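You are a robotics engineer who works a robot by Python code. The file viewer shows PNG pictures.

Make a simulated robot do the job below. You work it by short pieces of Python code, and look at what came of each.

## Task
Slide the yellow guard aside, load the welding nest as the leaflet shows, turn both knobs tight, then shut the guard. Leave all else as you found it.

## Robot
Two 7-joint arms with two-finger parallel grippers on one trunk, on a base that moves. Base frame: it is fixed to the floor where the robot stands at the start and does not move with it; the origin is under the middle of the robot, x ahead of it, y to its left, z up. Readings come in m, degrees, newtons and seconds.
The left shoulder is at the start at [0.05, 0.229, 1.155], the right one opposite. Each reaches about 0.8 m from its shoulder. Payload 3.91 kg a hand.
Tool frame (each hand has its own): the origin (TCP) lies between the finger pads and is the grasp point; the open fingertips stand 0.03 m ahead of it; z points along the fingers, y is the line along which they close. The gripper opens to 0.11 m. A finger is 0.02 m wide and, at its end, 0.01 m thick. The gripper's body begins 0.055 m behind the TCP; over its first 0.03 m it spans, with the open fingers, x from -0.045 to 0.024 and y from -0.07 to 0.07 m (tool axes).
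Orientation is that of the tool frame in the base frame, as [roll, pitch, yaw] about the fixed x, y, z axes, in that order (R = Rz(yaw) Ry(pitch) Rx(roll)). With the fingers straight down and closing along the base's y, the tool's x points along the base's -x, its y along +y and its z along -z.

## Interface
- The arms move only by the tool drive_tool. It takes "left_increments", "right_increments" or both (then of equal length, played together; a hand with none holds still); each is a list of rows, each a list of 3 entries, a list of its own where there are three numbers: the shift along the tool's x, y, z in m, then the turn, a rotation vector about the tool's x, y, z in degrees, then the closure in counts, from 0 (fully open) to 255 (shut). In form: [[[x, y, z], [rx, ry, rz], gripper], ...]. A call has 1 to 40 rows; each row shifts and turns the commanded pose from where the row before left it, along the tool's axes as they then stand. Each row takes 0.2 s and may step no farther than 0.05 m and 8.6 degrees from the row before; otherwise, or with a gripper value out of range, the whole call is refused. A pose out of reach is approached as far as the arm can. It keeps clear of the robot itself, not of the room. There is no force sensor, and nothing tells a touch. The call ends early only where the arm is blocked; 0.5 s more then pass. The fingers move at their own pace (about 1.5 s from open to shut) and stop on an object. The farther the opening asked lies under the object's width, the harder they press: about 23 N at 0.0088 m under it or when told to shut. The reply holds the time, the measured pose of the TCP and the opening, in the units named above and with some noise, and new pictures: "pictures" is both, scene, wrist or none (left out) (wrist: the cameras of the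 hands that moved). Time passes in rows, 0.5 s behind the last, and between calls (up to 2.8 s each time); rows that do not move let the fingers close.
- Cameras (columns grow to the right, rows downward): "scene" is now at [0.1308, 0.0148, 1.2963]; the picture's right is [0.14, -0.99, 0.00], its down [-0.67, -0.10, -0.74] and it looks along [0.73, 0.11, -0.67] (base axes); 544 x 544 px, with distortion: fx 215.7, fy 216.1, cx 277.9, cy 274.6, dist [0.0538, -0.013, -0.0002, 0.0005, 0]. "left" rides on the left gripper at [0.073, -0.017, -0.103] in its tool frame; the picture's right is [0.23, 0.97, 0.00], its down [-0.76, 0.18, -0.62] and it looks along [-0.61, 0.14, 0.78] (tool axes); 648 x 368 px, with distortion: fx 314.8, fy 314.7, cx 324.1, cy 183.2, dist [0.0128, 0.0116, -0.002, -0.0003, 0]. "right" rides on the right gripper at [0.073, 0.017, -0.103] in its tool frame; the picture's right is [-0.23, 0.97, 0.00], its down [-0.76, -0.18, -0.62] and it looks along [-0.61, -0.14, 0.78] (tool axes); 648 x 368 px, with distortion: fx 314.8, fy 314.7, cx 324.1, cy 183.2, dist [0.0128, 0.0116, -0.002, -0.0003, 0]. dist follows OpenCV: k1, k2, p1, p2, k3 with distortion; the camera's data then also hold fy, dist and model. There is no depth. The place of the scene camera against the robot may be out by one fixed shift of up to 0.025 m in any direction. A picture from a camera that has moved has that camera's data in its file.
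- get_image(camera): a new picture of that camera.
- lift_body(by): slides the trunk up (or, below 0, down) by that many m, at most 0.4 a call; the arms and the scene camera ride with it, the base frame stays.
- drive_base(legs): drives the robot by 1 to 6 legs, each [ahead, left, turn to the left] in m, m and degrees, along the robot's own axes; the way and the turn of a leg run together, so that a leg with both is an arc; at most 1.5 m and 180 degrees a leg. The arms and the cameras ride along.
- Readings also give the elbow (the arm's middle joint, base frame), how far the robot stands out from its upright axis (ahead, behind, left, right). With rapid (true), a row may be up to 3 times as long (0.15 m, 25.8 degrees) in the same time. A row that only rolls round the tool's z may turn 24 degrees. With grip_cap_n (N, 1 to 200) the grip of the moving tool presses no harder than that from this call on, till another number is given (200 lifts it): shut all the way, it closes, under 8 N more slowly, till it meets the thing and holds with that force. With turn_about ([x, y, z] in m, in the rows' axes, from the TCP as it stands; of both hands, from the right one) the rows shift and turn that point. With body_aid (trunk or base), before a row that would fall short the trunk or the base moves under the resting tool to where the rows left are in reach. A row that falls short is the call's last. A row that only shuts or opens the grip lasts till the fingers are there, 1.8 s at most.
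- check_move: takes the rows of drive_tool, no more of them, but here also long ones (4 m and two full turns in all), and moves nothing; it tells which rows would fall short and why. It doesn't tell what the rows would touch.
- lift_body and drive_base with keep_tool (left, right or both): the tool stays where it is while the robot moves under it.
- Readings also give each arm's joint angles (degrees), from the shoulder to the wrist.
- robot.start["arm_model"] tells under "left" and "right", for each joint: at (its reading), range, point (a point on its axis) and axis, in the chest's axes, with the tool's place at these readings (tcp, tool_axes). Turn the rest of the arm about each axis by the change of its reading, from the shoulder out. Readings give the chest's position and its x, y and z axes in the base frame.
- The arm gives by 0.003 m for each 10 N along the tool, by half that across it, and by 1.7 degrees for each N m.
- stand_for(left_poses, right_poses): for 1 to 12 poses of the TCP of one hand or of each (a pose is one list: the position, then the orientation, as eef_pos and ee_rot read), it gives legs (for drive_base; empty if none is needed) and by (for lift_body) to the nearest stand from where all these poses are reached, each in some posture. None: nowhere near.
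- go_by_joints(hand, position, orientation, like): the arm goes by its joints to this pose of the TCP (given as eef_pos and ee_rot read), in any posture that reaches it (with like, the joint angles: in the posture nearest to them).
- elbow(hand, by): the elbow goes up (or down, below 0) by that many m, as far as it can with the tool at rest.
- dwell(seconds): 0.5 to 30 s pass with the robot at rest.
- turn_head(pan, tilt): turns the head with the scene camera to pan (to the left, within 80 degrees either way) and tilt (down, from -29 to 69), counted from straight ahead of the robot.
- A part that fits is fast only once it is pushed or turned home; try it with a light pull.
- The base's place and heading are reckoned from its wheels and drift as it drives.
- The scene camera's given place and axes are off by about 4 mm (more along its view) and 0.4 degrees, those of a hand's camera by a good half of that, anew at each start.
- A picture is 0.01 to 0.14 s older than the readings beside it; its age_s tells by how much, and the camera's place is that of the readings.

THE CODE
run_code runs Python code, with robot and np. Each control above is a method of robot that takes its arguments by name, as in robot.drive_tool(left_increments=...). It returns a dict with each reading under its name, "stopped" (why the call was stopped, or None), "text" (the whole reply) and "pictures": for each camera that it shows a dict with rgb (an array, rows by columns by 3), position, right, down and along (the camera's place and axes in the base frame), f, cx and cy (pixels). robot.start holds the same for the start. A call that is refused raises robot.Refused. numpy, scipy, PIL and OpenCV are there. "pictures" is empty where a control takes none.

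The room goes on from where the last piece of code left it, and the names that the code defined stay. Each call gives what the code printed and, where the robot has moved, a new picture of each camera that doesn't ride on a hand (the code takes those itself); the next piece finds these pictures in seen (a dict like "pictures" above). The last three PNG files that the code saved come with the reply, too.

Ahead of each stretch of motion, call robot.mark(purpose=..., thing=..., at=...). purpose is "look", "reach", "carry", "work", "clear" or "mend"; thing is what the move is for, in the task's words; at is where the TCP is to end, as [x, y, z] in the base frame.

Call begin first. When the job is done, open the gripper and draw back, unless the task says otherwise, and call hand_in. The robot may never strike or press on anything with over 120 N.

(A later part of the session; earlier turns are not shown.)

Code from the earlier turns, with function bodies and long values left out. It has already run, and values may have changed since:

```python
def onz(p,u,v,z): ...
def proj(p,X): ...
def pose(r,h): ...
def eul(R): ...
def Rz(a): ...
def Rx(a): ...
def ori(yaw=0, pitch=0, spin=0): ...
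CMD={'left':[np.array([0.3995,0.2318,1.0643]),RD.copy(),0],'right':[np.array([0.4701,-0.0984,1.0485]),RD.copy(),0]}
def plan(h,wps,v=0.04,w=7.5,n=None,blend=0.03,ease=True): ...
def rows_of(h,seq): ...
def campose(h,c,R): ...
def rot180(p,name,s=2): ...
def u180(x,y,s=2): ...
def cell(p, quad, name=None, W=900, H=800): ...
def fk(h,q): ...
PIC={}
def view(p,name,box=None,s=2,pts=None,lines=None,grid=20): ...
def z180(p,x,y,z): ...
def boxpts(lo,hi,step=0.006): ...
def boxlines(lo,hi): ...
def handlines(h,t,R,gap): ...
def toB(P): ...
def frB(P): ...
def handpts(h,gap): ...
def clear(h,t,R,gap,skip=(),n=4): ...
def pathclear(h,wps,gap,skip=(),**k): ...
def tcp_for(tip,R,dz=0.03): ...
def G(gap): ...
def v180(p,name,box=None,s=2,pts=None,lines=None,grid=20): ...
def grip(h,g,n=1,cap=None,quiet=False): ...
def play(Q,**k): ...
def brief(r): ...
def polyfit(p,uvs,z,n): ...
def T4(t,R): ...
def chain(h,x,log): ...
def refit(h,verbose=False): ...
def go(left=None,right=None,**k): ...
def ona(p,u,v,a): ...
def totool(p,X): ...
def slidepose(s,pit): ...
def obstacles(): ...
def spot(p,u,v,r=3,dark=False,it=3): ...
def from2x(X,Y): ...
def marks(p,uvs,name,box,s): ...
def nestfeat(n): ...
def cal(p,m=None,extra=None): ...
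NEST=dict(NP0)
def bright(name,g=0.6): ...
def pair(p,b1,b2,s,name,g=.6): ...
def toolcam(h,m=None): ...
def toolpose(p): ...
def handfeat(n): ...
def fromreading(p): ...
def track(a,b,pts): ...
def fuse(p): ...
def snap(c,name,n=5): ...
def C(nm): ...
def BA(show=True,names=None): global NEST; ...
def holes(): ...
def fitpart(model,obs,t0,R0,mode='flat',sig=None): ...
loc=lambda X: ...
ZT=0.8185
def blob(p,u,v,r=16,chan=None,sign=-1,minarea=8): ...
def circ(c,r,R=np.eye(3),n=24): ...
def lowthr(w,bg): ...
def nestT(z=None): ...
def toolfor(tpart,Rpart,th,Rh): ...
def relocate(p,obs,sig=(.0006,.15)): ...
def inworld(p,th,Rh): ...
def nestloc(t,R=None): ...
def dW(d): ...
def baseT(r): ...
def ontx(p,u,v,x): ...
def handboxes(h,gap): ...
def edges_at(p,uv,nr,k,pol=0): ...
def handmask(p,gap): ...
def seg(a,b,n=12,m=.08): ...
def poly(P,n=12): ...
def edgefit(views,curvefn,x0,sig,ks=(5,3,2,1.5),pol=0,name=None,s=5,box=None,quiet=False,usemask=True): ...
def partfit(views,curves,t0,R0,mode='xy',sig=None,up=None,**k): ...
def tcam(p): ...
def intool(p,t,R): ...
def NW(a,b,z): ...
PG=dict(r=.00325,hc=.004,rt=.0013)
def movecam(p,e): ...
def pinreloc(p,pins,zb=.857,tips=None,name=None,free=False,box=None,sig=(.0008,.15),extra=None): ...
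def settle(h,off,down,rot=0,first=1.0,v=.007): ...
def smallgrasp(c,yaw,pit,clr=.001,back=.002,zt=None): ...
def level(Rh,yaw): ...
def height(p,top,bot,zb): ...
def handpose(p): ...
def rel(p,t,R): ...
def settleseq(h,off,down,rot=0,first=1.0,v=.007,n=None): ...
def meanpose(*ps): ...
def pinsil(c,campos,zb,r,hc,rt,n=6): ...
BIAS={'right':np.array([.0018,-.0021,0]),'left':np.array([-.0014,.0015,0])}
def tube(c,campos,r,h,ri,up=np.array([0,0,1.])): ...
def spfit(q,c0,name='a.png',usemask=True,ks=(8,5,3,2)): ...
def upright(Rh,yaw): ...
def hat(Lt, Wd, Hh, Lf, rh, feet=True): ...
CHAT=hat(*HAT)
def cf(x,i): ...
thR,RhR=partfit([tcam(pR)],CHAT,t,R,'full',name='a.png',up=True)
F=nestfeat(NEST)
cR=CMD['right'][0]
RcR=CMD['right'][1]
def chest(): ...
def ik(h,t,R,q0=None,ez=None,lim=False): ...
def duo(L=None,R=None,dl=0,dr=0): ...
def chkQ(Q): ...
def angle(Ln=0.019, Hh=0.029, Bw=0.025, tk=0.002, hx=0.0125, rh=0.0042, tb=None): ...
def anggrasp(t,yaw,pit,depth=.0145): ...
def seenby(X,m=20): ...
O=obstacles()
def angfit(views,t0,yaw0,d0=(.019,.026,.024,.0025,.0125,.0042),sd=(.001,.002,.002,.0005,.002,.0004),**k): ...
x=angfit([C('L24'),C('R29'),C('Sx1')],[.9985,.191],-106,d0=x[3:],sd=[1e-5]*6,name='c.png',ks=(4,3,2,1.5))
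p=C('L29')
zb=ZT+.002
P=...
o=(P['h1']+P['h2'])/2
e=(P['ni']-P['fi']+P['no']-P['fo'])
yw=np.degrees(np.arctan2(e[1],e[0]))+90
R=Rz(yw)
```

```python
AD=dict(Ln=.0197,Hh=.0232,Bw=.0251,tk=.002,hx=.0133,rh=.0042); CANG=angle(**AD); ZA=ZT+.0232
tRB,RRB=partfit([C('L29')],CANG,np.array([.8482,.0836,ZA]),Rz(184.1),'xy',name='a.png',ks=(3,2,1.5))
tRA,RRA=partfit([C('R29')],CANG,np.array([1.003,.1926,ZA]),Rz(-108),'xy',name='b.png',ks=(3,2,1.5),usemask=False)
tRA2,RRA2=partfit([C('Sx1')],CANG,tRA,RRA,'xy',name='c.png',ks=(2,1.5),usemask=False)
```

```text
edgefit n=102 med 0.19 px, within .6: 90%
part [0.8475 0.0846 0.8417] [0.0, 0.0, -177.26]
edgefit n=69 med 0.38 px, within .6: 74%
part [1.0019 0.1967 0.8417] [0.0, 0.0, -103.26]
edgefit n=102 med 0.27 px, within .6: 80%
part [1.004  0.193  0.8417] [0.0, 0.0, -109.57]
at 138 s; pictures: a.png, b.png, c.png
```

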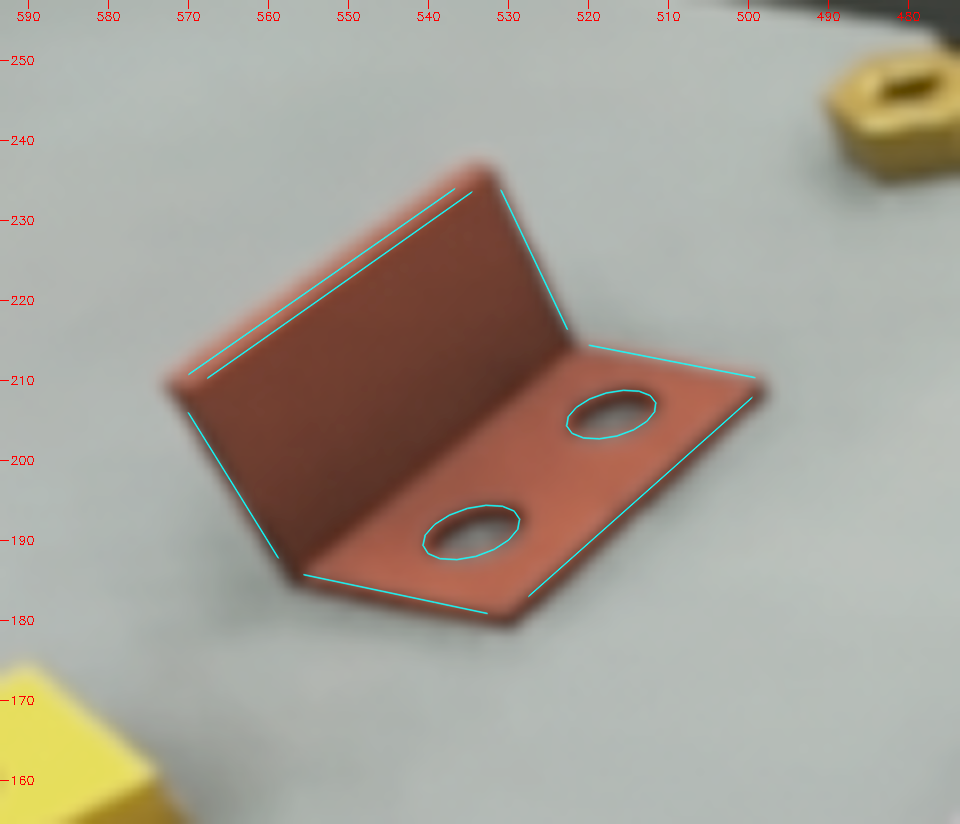

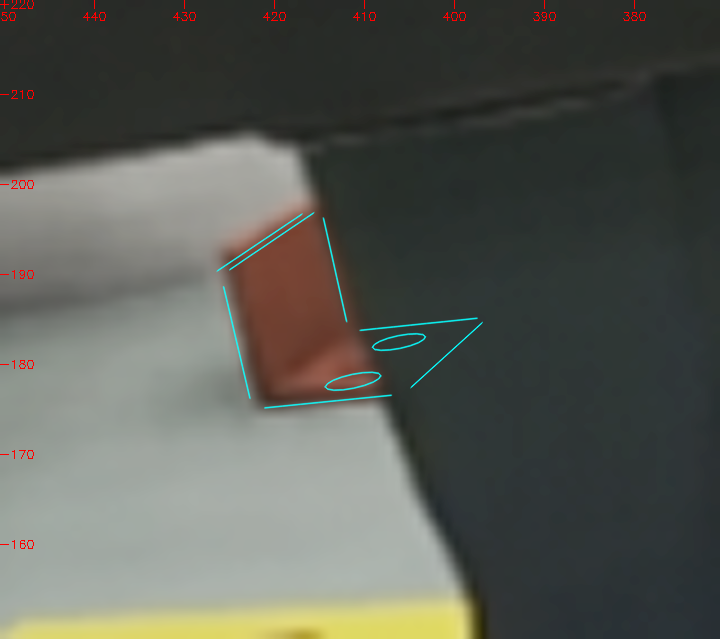

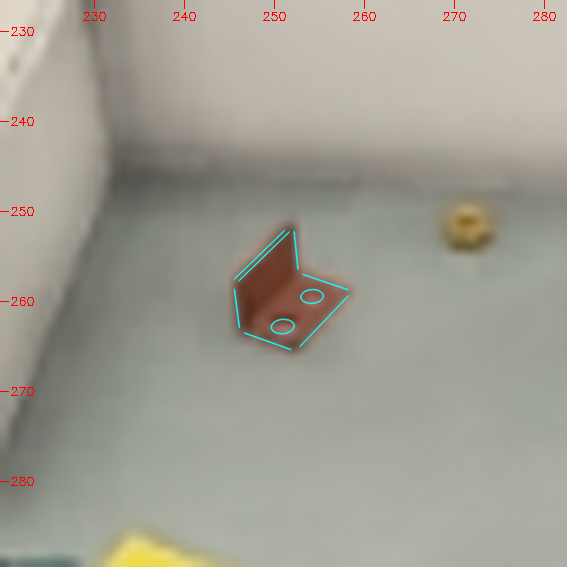

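```python
def anggrasp(t,yaw,pit,roll=0,depth=.0105,along=0):
    R0=ori(0,pit); sp=np.sin(np.radians(abs(pit)))
    tip=np.array([along+.5*(depth-.01*sp)*np.tan(np.radians(pit)),0,-depth+.01*sp]); tc=tcp_for(tip,R0)
    piv=np.array([0,0,-depth/2]); Rr=Rx(roll)
    return t+Rz(yaw)@(piv+Rr@(tc-piv)),Rz(yaw)@Rr@R0
tRA=np.array([1.003,.194,ZA])
for pit,roll in((15,10),(15,13),(18,13),(18,16),(22,16)):
    tg,Rg=anggrasp(tRA,-18,pit,roll); q,e,P=ik('left',tg,Rg); print(pit,roll,tg.round(4),clear('left',tg,Rg,.022,n=3),q.round(0),round(e,2))
```

```text
15 10 [0.9952 0.1917 0.8624] [(5.3, 'rail', 'shelf'), (6.1, 'house', 'leaf0'), (6.5, 'house', 'leaf1')] [ 76.  17. -84.  46.  66. -70.  13.] 0.0
15 13 [0.9948 0.1904 0.8621] [(8.1, 'tip-1', 'table'), (9.4, 'rail', 'shelf'), (11.5, 'house', 'leaf0')] [ 76.  17. -85.  47.  63. -70.  15.] 0.0
18 13 [0.9935 0.1909 0.8621] [(7.6, 'rail', 'shelf'), (8.1, 'tip-1', 'table'), (9.0, 'house', 'leaf0')] [ 75.  19. -85.  52.  61. -68.  18.] 0.0
18 16 [0.9931 0.1896 0.8618] [(7.1, 'tip-1', 'table'), (11.6, 'rail', 'shelf'), (14.4, 'house', 'leaf0')] [ 76.  19. -86.  53.  58. -69.  19.] 0.0
22 16 [0.9914 0.1902 0.8617] [(7.1, 'tip-1', 'table'), (9.1, 'rail', 'shelf'), (10.6, 'house', 'shelf')] [ 74.  22. -85.  59.  54. -67.  22.] 0.0
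at 138 s; pictures: none, as the robot has not moved
```

```python
tg,Rg=anggrasp(tRA,-18,15,14); pre=tg-.04*Rg[:,2]+[0,-.003,0]
cL,RcL=CMD['left'][:2]
WL=[(cL+[0,0,.05],RcL,G(.059)),(np.array([.83,.145,.955]),Rz(-42)@Rx(10)@ori(0,13),G(.035)),(pre,Rg,G(.022))]
Rw=level(RhR,-86); top=NW(0,-.047,.9045); tw=top-Rw@thR-BIAS['right']
WR=[(cR+[-.012,-.003,.04],RcR,255),(np.array([.80,-.06,.955]),Rz(62)@Rw,255),(tw+[.01,-.008,.035],Rz(5)@Rw,255),(tw,Rw,255)]
print(pathclear('left',WL,None,skip=('nest',))); print(pathclear('right',WR,.052,skip=('nest',)))
sL=plan('left',WL,blend=.02); sR=plan('right',WR,blend=.025); print(len(sL),len(sR))
Q=duo(sL,sR,0,2); chkQ(Q)
```

```text
[(21.2, 23, 'house', 'leaf2'), (21.5, 23, 'house', 'leaf3'), (23.6, 23, 'rail', 'leaf1'), (24.1, 22, 'house', 'leaf4'), (24.9, 23, 'rail', 'leaf2')]
[(20.6, 0, 'tip1', 'table'), (20.7, 0, 'tip-1', 'table'), (43.0, 0, 'fin-1', 'table'), (43.0, 0, 'fin1', 'table'), (50.5, 0, 'tip1', 'wall')]
13 17
19 rows: every row is in reach
at 138 s; pictures: scene
```

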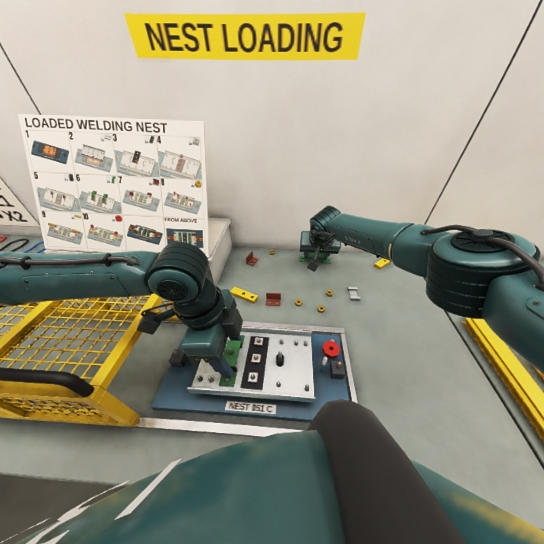

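```python
def armclear(h,t,R,q0=None,ez=None):
    q,e,P=ik(h,t,R,q0,ez); out=[]
    for nm,a,b,r in(('upper',P[1],P[3],.065),('fore',P[3],P[5],.055)):
        X=toB(a+(b-a)*np.linspace(0,1,25)[:,None])
        for on,(lo,hi) in obstacles().items():
            d=np.linalg.norm(np.maximum(np.maximum(np.array(lo)-X,X-np.array(hi)),0),axis=1).min()-r; out.append((round(d*1000),nm,on))
    return sorted(out)[:3],P[3].round(3)
ac=armclear('left',tg,Rg); print(ac)
assert ac[0][0][0]>10
robot.mark(purpose='carry',thing='second green hat',at=tw.tolist())
play(Q)
pR=snap('right','R45'); pL=snap('left','L30')
q=pinreloc(pR,{k:.857 for k in('AR1','AR2','NR')}|{'CF':.868,'CB':.868,'C0':.868,'TL':.884},name='a.png',box=(130,0,520,240))
t,R=partfit([tcam(pR)],CHAT,thR,RhR,'full',up=True); print((t-thR)*1000); thR,RhR=t,R
print(nestloc(*inworld(q,thR,RhR)))
v180(pL,'b.png',(130,0,520,260),3,lines=[c@Rz(-108).T+tRA for c in CANG])
```

```text
([(15, 'fore', 'leaf4'), (15, 'fore', 'leaf5'), (19, 'fore', 'leaf6')], array([0.671, 0.3  , 1.088]))
t=142.6 stop=None chest=[0.3269, 0.001, 1.1572] tilt=[0.   0.01]
 l: [0.9784, 0.1797, 0.8982] [165.5, 14.6, 157.9] gap 0.0219 err [-3.5 -1.6 -1.3] [ 0.  -0.1 -0.4] q [78, 20, -82, 58, 60, -77, 20]
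 r: [0.6532, 0.0537, 0.9205] [179.9, 31.6, 93.5] gap 0.0517 err [ 2.  -2.7 -0.7] [ 0.2 -0.2 -0. ] q [98, -15, -110, 86, -78, 100, 5]
edgefit n=38 med 0.09 px, within .6: 89%
cam shift [ 0.11  0.27 -0.16] [ 0.08  0.12 -0.01]
edgefit n=109 med 0.08 px, within .6: 96%
part [-0.002  -0.0002  0.0212] [-147.62, 0.27, 89.81]
[-0.09212006 -0.02916928  0.33758659]
(array([  0.42, -47.69,  50.45]), array([ 0.86, -0.27,  0.09]))
at 143 s; pictures: scene, a.png, b.png
```

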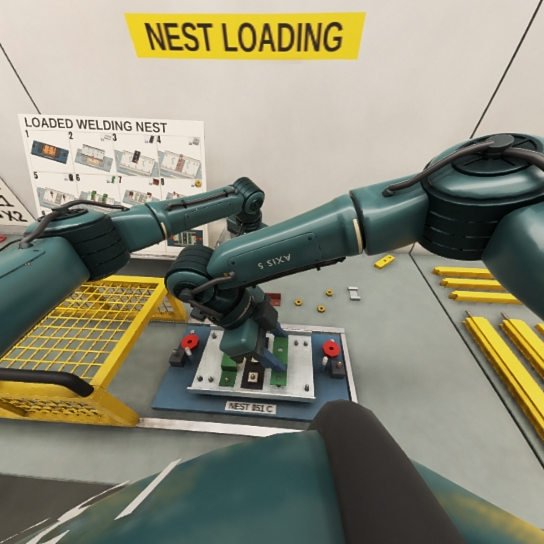

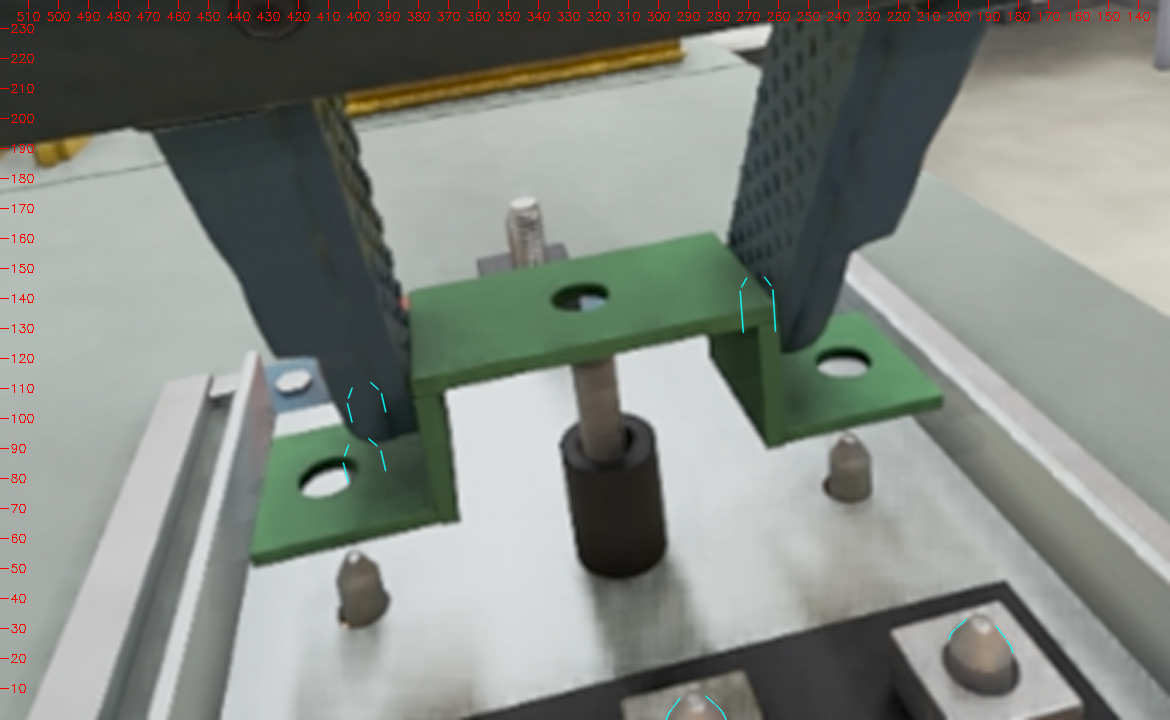

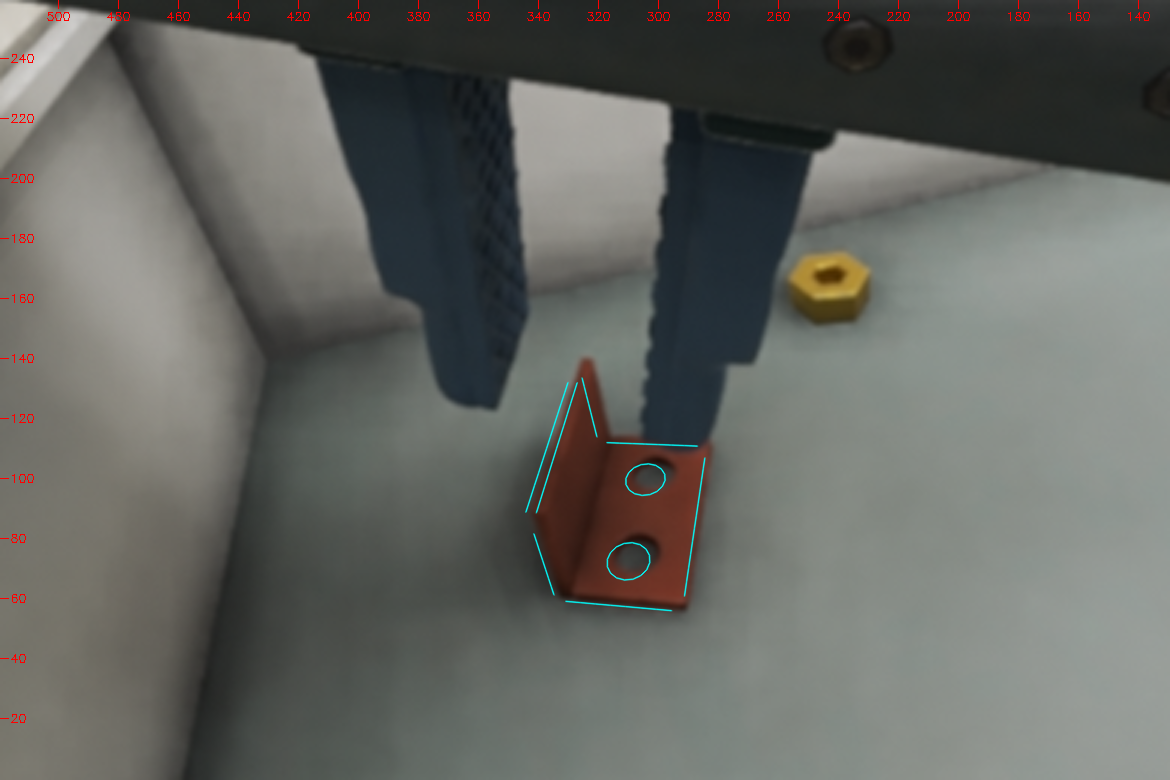

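```python
q=pinreloc(pR,{'HRF':.857,'HRB':.857,'CF':.868,'C0':.868},name='a.png',box=(150,0,450,200),extra=pinsil(F['TR'],np.array(pR['position']),.877,**PG)[:1])
loc_,rot_=nestloc(*inworld(q,thR,RhR)); print(loc_,rot_)
tRA,RRA=partfit([pL],CANG,tRA+[.001,-.002,0],Rz(-108),'xy',name='b.png',ks=(4,3,2,1.5))
tRA_,RRA_=partfit([pL],CANG,tRA,RRA,'flat',ks=(2,1.5))
```

```text
edgefit n=83 med 0.12 px, within .6: 94%
cam shift [ 0.15  0.5  -0.05] [-0.03  0.07  0.13]
[  0.33 -47.57  50.79] [ 0.74 -0.36 -0.02]
edgefit n=95 med 0.20 px, within .6: 91%
part [1.0048 0.192  0.8417] [0.0, 0.0, -110.12]
edgefit n=96 med 0.22 px, within .6: 86%
part [1.0036 0.1919 0.8432] [0.0, 0.0, -110.12]
at 143 s; pictures: a.png, b.png
```

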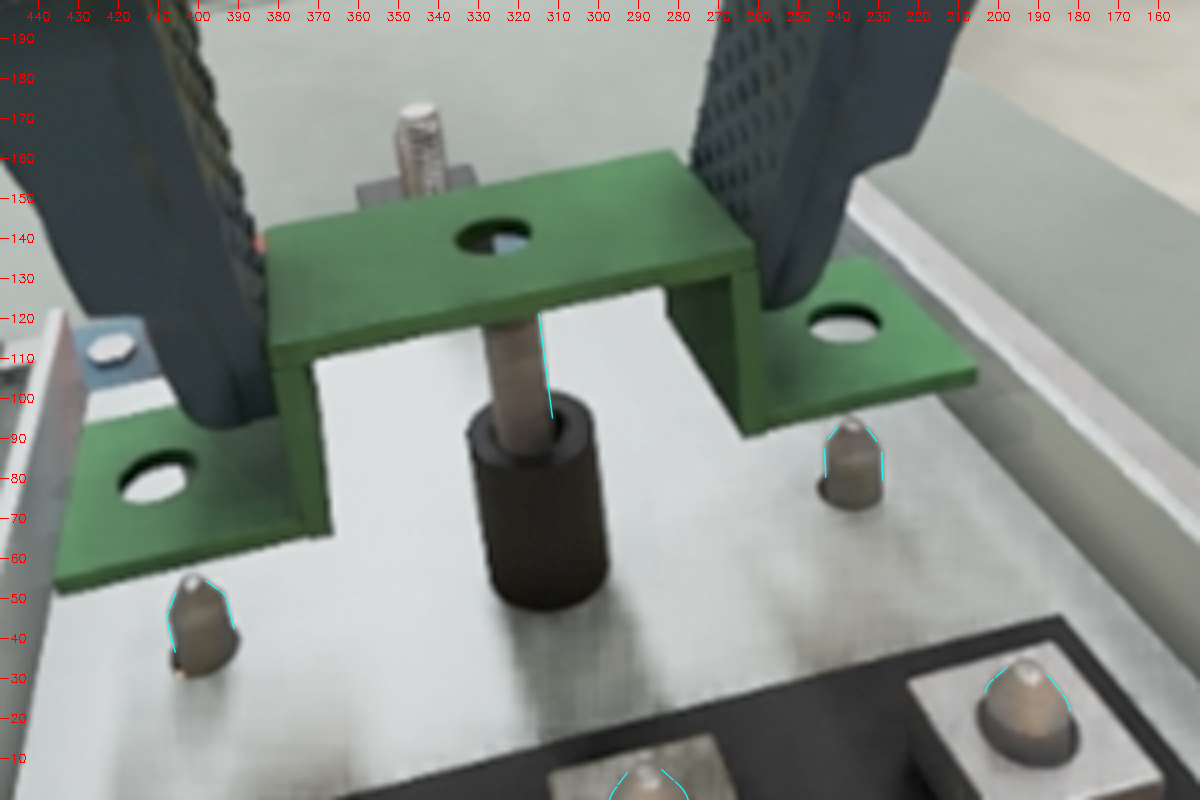

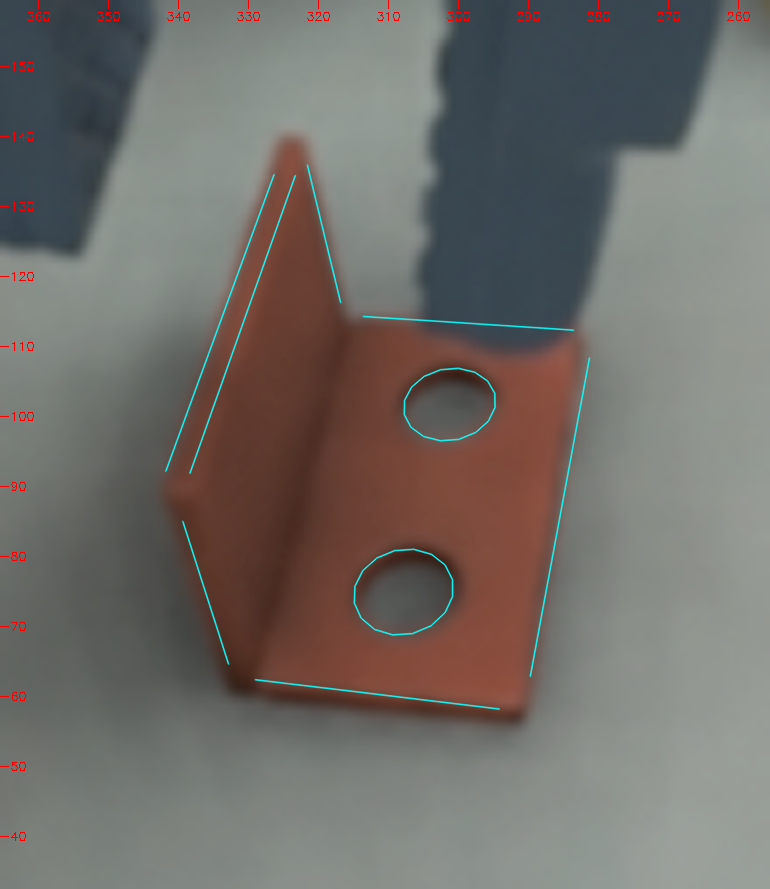

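```python
tg,Rg=anggrasp(tRA,-20,15,14,depth=.0100); print(clear('left',tg,Rg,.022,n=3))
tc,Rc=rel(pL,tg,Rg)
sR=settleseq('right',[loc_[0],loc_[1]+47],23.6,rot=rot_[2])
sL=plan('left',[(tc,Rc,G(.020))],v=.012,n=len(sR))
robot.mark(purpose='carry',thing='second green hat',at=sR[-1][0].tolist())
play(duo(sL,sR))
pR=snap('right','R46'); pL=snap('left','L31')
t,R=partfit([tcam(pR)],CHAT,thR,RhR,'full',up=True,name='a.png'); print((t-thR)*1000, nestloc(*inworld(pR,t,R)))
t,R=partfit([pL],CANG,tRA,RRA,'flat',name='b.png',ks=(3,2,1.5)); print(intool(pL,t,R)[0])
```

```text
[(8.3, 'tip-1', 'table'), (11.9, 'rail', 'shelf'), (14.1, 'house', 'leaf0')]
t=144.0 stop=None chest=[0.327, 0.0007, 1.1573] tilt=[ 0.01 -0.01]
 l: [0.9969, 0.1883, 0.8638] [165.6, 14.6, 156.6] gap 0.0199 err [-2.5 -1.6  0.5] [-0.1 -0.1 -0. ] q [75, 16, -82, 47, 60, -71, 13]
 r: [0.6534, 0.0547, 0.8998] [-180.0, 31.8, 93.6] gap 0.0517 err [ 2.6 -2.2  2.2] [ 0.  -0.1 -0. ] q [95, -16, -112, 85, -80, 99, 5]
edgefit n=108 med 0.10 px, within .6: 97%
part [-0.0019 -0.0003  0.021 ] [-147.77, 0.31, 89.77]
[ 0.0504452  -0.0801995  -0.13649279] (array([  0.37, -47.04,  28.94]), array([ 0.38, -0.21,  0.16]))
edgefit n=80 med 0.29 px, within .6: 89%
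part [1.0045 0.1918 0.8416] [0.0, 0.0, -110.76]
[-0.00022163  0.00021278  0.02316685]
at 144 s; pictures: scene, a.png, b.png
```

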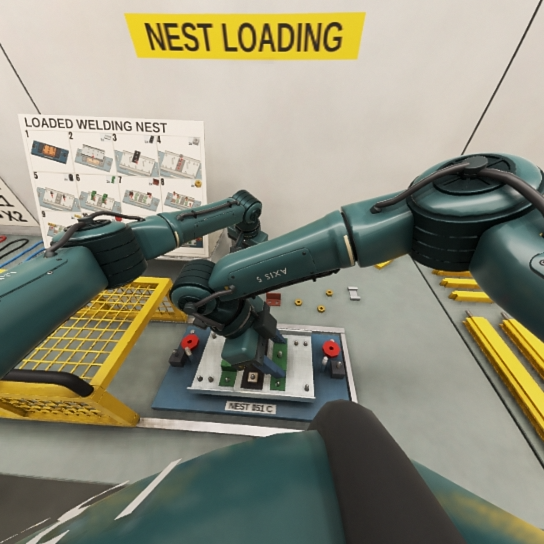

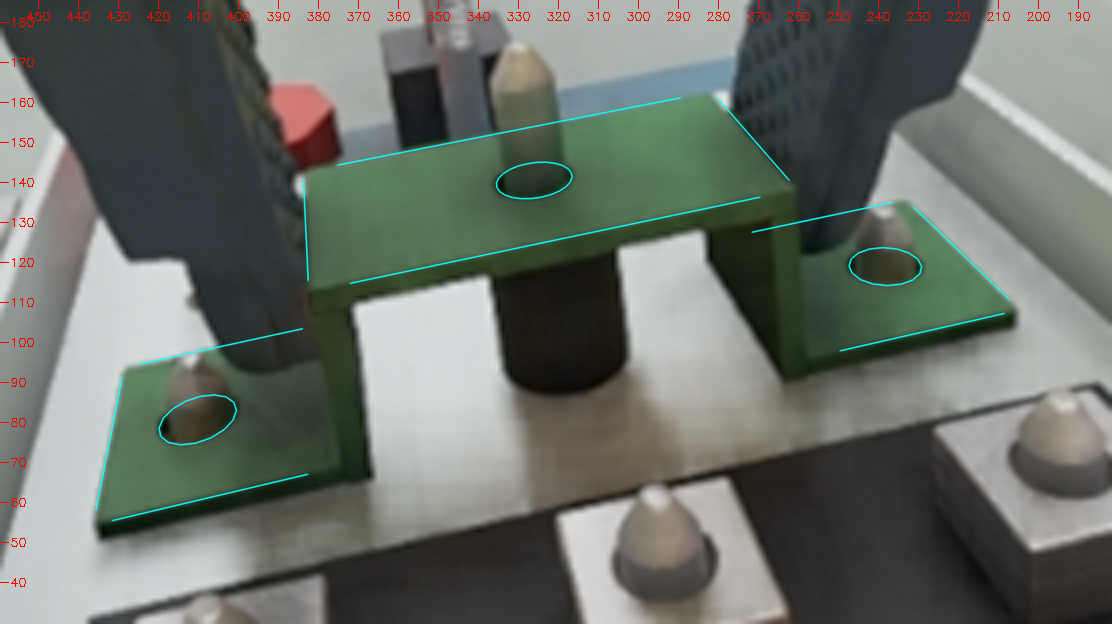

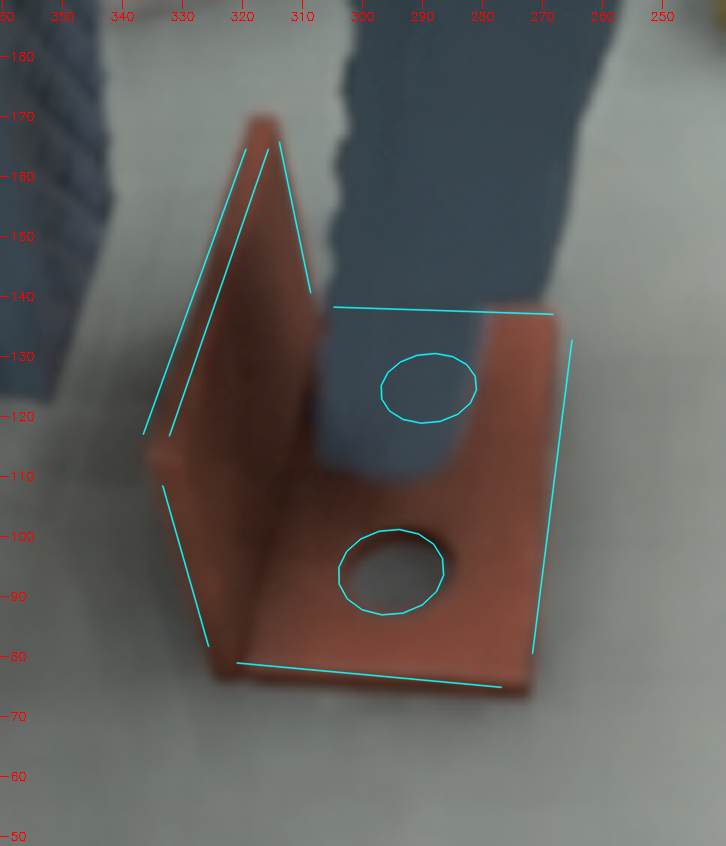

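```python
robot.mark(purpose='reach',thing='red angle',at=CMD['left'][0].tolist())
play({'left':[(CMD['left'][0],CMD['left'][1],255)],'right':[(CMD['right'][0],CMD['right'][1],G(.059))]})
pR=snap('right','R47'); pL=snap('left','L32')
q=pinreloc(pR,{'TR':.884,'CF':.868,'C0':.868})
t,R=partfit([q],CHAT,NW(0,-.047,.8805),Rz(NEST['yaw']),'full',name='a.png'); print(nestloc(t,R))
v180(pL,'b.png',(240,50,380,200),6)
```

```text
t=144.8 stop=None chest=[0.3249, 0.0011, 1.1572] tilt=[-0.04 -0.01]
 l: [0.9985, 0.189, 0.8671] [165.7, 14.8, 156.5] gap 0.0021 err [-0.9 -0.9  3.8] [-0.2 -0.2 -0.2] q [76, 16, -82, 47, 60, -71, 12]
 r: [0.6529, 0.056, 0.8985] [-179.9, 31.4, 93.7] gap 0.0586 err [ 2.1 -0.9  0.9] [0.4 0.  0. ] q [95, -16, -112, 85, -80, 98, 5]
edgefit n=46 med 0.10 px, within .6: 93%
cam shift [-0.5   0.39 -0.38] [ 0.47 -0.04  0.04]
edgefit n=113 med 0.11 px, within .6: 96%
part [0.6536 0.0426 0.8805] [0.68, -0.27, 4.05]
(array([  0.07, -46.11,  27.33]), array([ 0.68, -0.27,  0.21]))
at 145 s; pictures: scene, a.png, b.png
```

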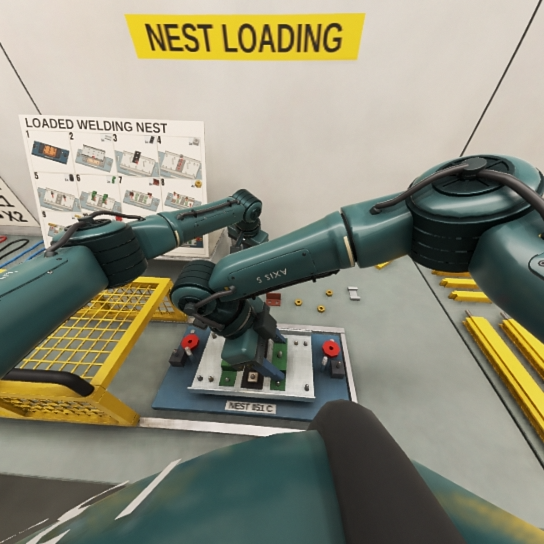

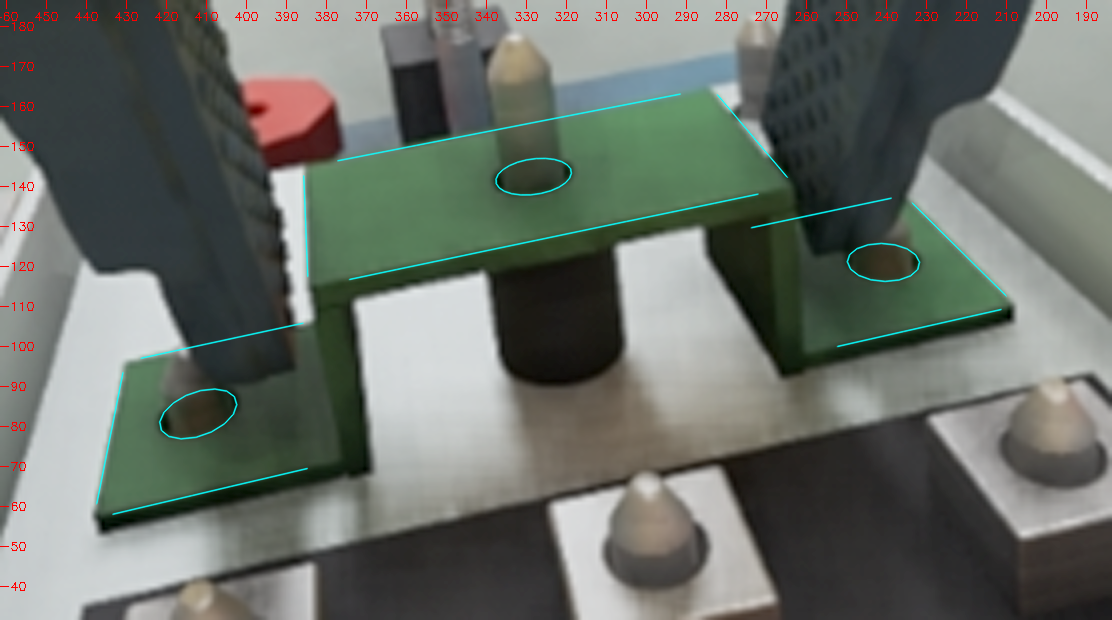

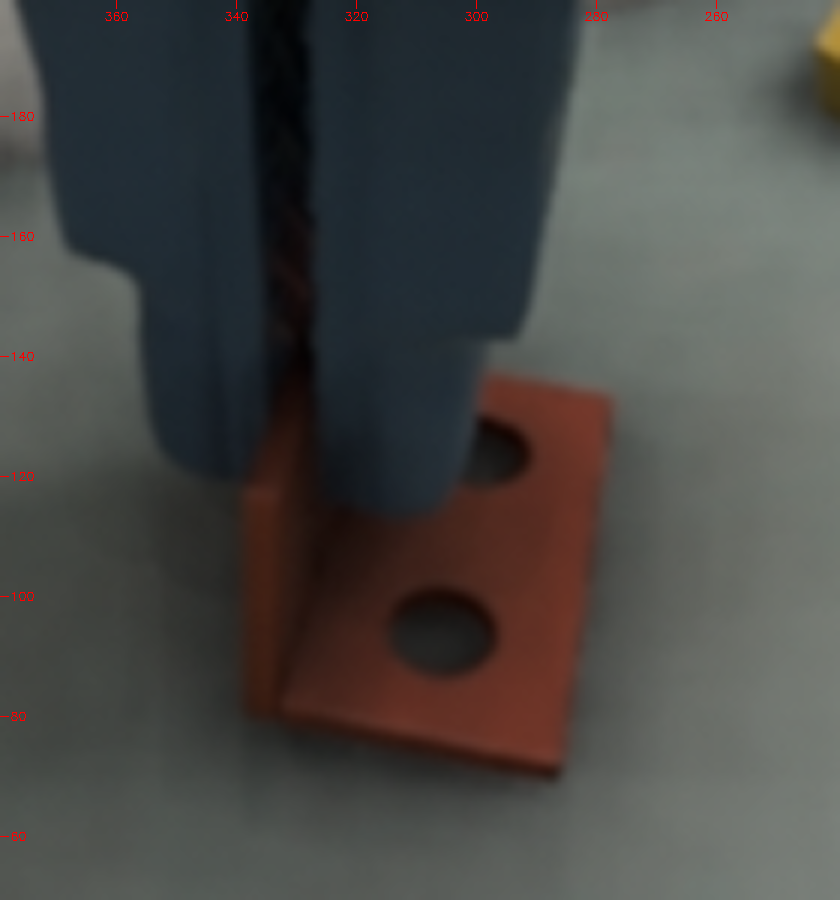

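```python
t,R=intool(pL,tRA,Rz(-20)@Rx(14)@Rz(-90.5))
thL,RhL=partfit([tcam(pL)],CANG,np.array([0,0,.0235]),R,'full',name='a.png',up=True,usemask=False,sig=[.001,.003,.003,.02,.01,.02],ks=(4,3,2,1.5))
def placepose(th,Rh,a,b,z,yawrel,h):
    R=Rz(NEST['yaw']+yawrel)@Rh.T; return NW(a,b,z)-R@th-BIAS[h],R
ZAP=.8565+.0232
for dz in(0,.016):
    tw,Rw=placepose(thL,RhL,-.042+.0133,.088,ZAP+dz,180,'left'); print(tw.round(4),eul(Rw),clear('left',tw,Rw,.008,skip=('nest',)))
```

```text
edgefit n=76 med 0.25 px, within .6: 91%
part [-0.0007  0.0009  0.023 ] [166.02, -0.28, -91.1]
[0.6161 0.1792 0.9018] [-179.99, 13.99, 92.7] [(5.3, 'cam', 'guard'), (27.5, 'neck', 'handle'), (27.6, 'cam', 'handle'), (35.8, 'house', 'handle')]
[0.6161 0.1792 0.9178] [-179.99, 13.99, 92.7] [(21.3, 'cam', 'guard'), (27.6, 'cam', 'handle'), (30.0, 'neck', 'handle'), (36.7, 'house', 'handle')]
at 145 s; pictures: a.png
```

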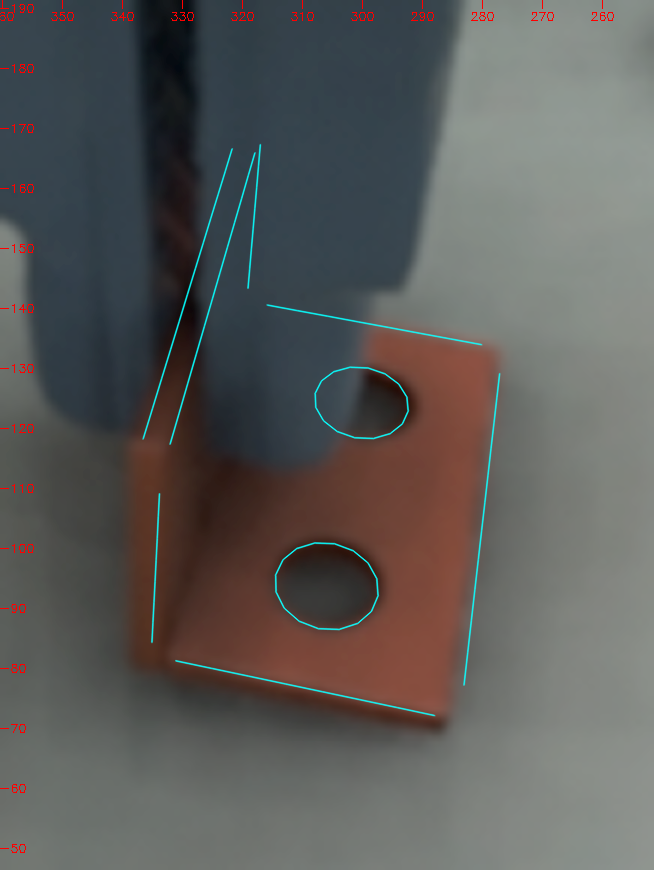

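```python
p=C('Sx1'); t_,R_=pose(p['r'],'left'); O=obstacles()
view(p,'a.png',(70,270,250,440),6,lines=handlines('left',t_,R_,.052)+[frB(np.array(l)) for k in('guard','handle') for l in boxlines(*O[k])])
V=[C('L30'),C('L31')]
def cf(x,i):
    R=Rz(-110.3+x[2]); t=np.array([1.0048+x[0],.192+x[1],ZA+x[3]])+(x[9:12] if i else 0)
    return [c@R.T+t for c in angle(Ln=.0197+x[4],Hh=.0232+x[5],Bw=.0251+x[6],tk=.002,hx=.0133+x[7],rh=.0042+x[8])]
x=edgefit(V,cf,np.zeros(12),[.001,.001,1,.001,.0003,.0005,.0005,.0005,.0002,.0005,.0005,.0005],ks=(2,1.5,1.5),name='b.png'); print((x*1000).round(2))
```

```text
edgefit n=175 med 0.22 px, within .6: 89%
[ 3.0000e-02  1.1000e-01  3.0986e+02  5.0000e-02  5.3000e-01 -1.3000e-01
 -1.3000e-01  5.2000e-01  8.0000e-02 -1.0000e-02 -3.1000e-01 -3.7000e-01]
at 145 s; pictures: a.png, b.png
```

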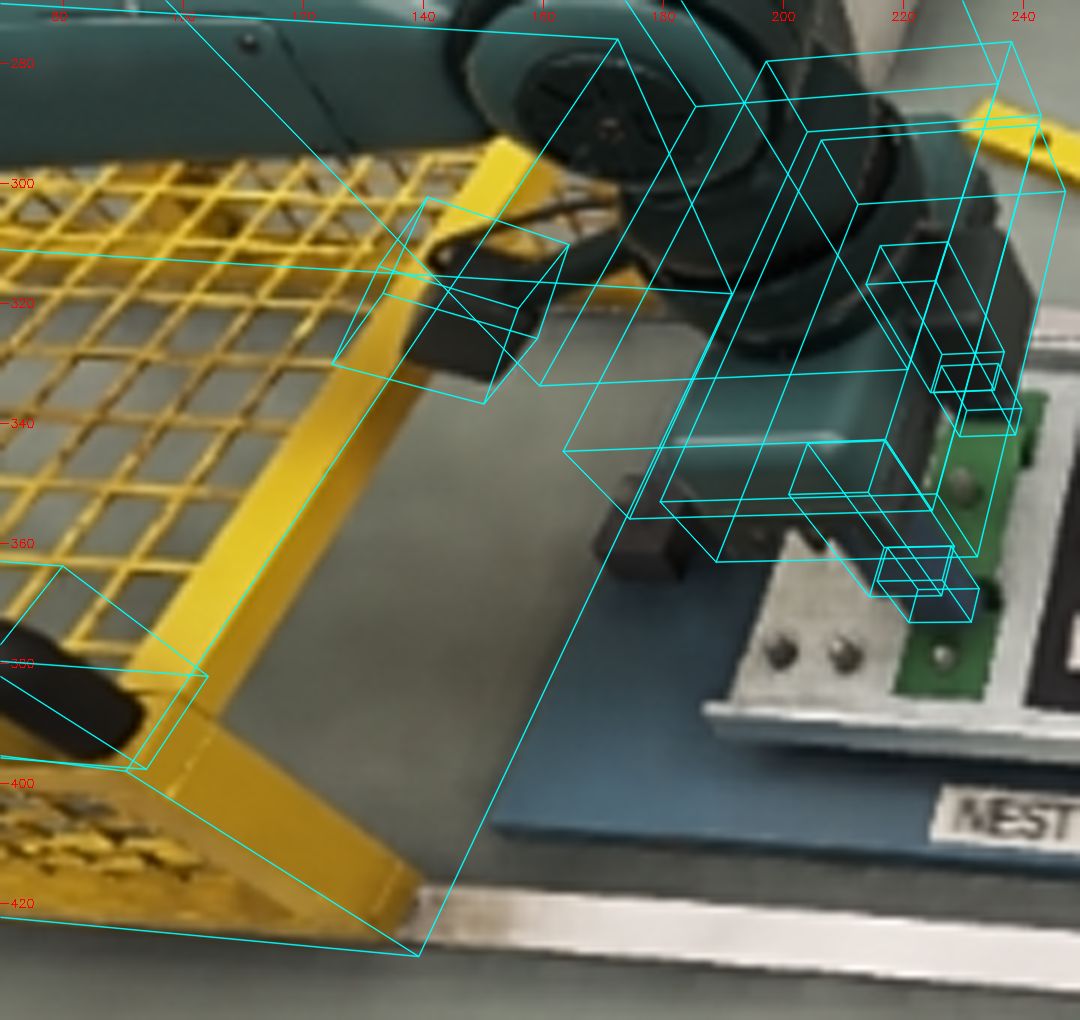

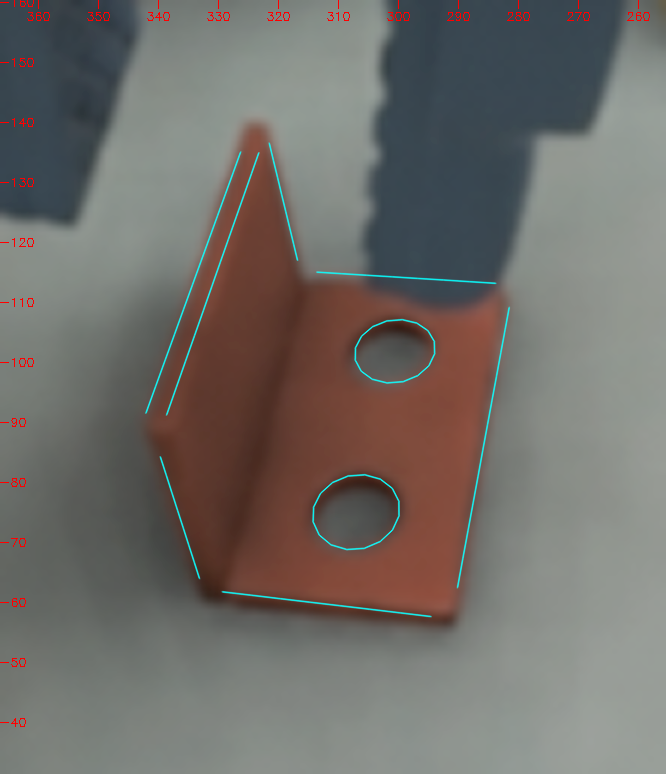

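```python
AD=dict(Ln=.020,Hh=.0232,Bw=.025,tk=.002,hx=.0138,rh=.0043); CANG=angle(**AD)
thL,RhL=partfit([tcam(pL)],CANG,thL,RhL,'full',up=True,usemask=False,sig=[.001,.002,.002,.01,.01,.02],ks=(2,1.5))
def tilt_a(d): n=Rz(NEST['yaw']); return n@Rx(d)@n.T
Rpart=tilt_a(3.5)@Rz(NEST['yaw']+180)
Rw=Rpart@RhL.T; hol=np.array([AD['hx'],0,-.0222])     # point between the holes
def at_hole(P): return P-Rw@(thL+RhL@hol)-BIAS['left']
tw=at_hole(NW(-.042,.088,.8745)); te=at_hole(NW(-.042,.088,.859))
print(eul(Rw),clear('left',te,Rw,.008,skip=('nest',),n=2))
cL,RcL=CMD['left'][:2]; cR,RcR=CMD['right'][:2]
WL=[(cL-.045*RcL[:,2]+[0,-.004,0],RcL,255),(np.array([.84,.155,.955]),Rz(-40)@Rx(9)@ori(0,13),255),(np.array([.72,.18,.96]),ori(-70,11),255),(tw+[.004,0,.028],Rw,255),(tw,Rw,255)]
tgR,RgR=anggrasp(np.array([.8478,.0846,ZA]),-267,8); preR=tgR-.04*RgR[:,2]-BIAS['right']
WR=[(cR+[0,0,.045],RcR,G(.059)),(np.array([.70,-.01,.955]),ori(-120,12),G(.045)),(np.array([.76,-.025,.955]),ori(-170,0),G(.03)),(np.array([.82,.025,.935]),ori(-225,4),G(.022)),(preR,RgR,G(.020))]
print(pathclear('left',WL,.003,skip=('nest',))); print(pathclear('right',WR,None,skip=('nest',)))
sR=plan('right',WR,w=8.2,blend=.02); sL=plan('left',WL,blend=.025,n=len(sR)-3); print(len(sL),len(sR))
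Q=duo(sL,sR,1,0); chkQ(Q)
```

```text
edgefit n=77 med 0.15 px, within .6: 90%
part [-0.0012  0.0012  0.0237] [165.83, -0.2, -90.94]
[-179.98, 10.67, 92.88] [(13.7, 'cam', 'guard'), (27.5, 'cam', 'handle')]
[(12.6, 0, 'rail', 'shelf'), (14.8, 0, 'house', 'leaf1'), (16.1, 0, 'house', 'leaf2'), (17.6, 0, 'house', 'leaf0'), (17.6, 0, 'rail', 'leaf0')]
[(52.3, 53, 'tip-1', 'table'), (52.3, 53, 'tip1', 'table'), (63.7, 0, 'cam', 'guard'), (74.4, 49, 'tip1', 'rail_b'), (75.3, 0, 'tip-1', 'rail_f')]
22 25
25 rows: every row is in reach
at 145 s; pictures: scene
```

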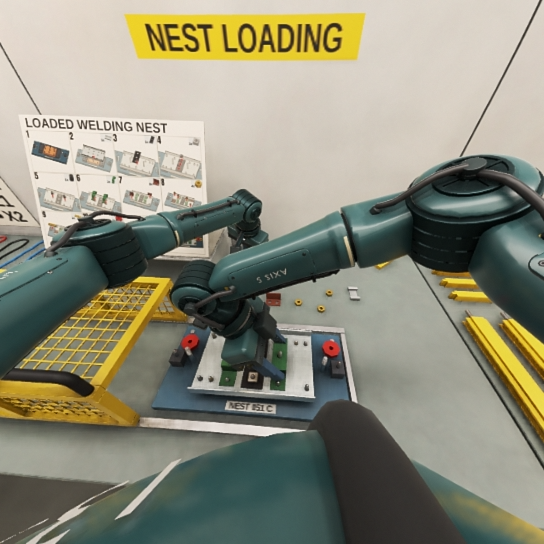

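```python
robot.mark(purpose='carry',thing='red angle',at=tw.tolist())
play(Q)
pR=snap('right','R48'); pL=snap('left','L33')
t,R=partfit([tcam(pL)],CANG,thL,RhL,'full',up=True,usemask=False,sig=[.001,.002,.002,.01,.01,.02],ks=(2,1.5),name='c.png'); print((t-thL)*1000); thL,RhL=t,R
q=pinreloc(pL,{'NL':.857,'HLB':.86,'TL':.884,'AL2':.857},name='a.png',box=(150,0,520,240))
t,R=inworld(q,thL,RhL); print(nestloc(t+R@hol,R@Rz(180)))
tRB,RRB=partfit([pR],CANG,np.array([.8478,.0846,ZA]),Rz(183),'xy',name='b.png',ks=(4,3,2,1.5))
```

```text
t=150.5 stop=None chest=[0.3257, 0.0012, 1.1522] tilt=[0.   0.01]
 l: [0.614, 0.1769, 0.9202] [-179.9, 10.8, 92.5] gap 0.002 err [-2.5 -0.3  0.4] [-0.1  0.1 -0.4] q [70, 64, -80, 141, 81, -81, -12]
 r: [0.849, 0.0766, 0.9018] [179.8, 8.3, -87.2] gap 0.0198 err [ 2.5 -1.  -0.1] [ 0.3  0.2 -0.2] q [94, -3, -111, 58, -70, 67, 145]
edgefit n=78 med 0.31 px, within .6: 68%
part [-0.0014  0.0017  0.0255] [166.56, -0.37, -90.53]
[-0.21432128  0.56890866  1.79706405]
edgefit n=54 med 0.10 px, within .6: 94%
cam shift [-0.76  0.23  0.15] [ 0.02  0.01 -0.01]
(array([-42.91,  86.35,  20.34]), array([ 2.71, -0.18, -0.68]))
edgefit n=96 med 0.44 px, within .6: 68%
part [0.8464 0.0864 0.8417] [0.0, 0.0, -173.26]
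at 151 s; pictures: scene, c.png, a.png, b.png
```

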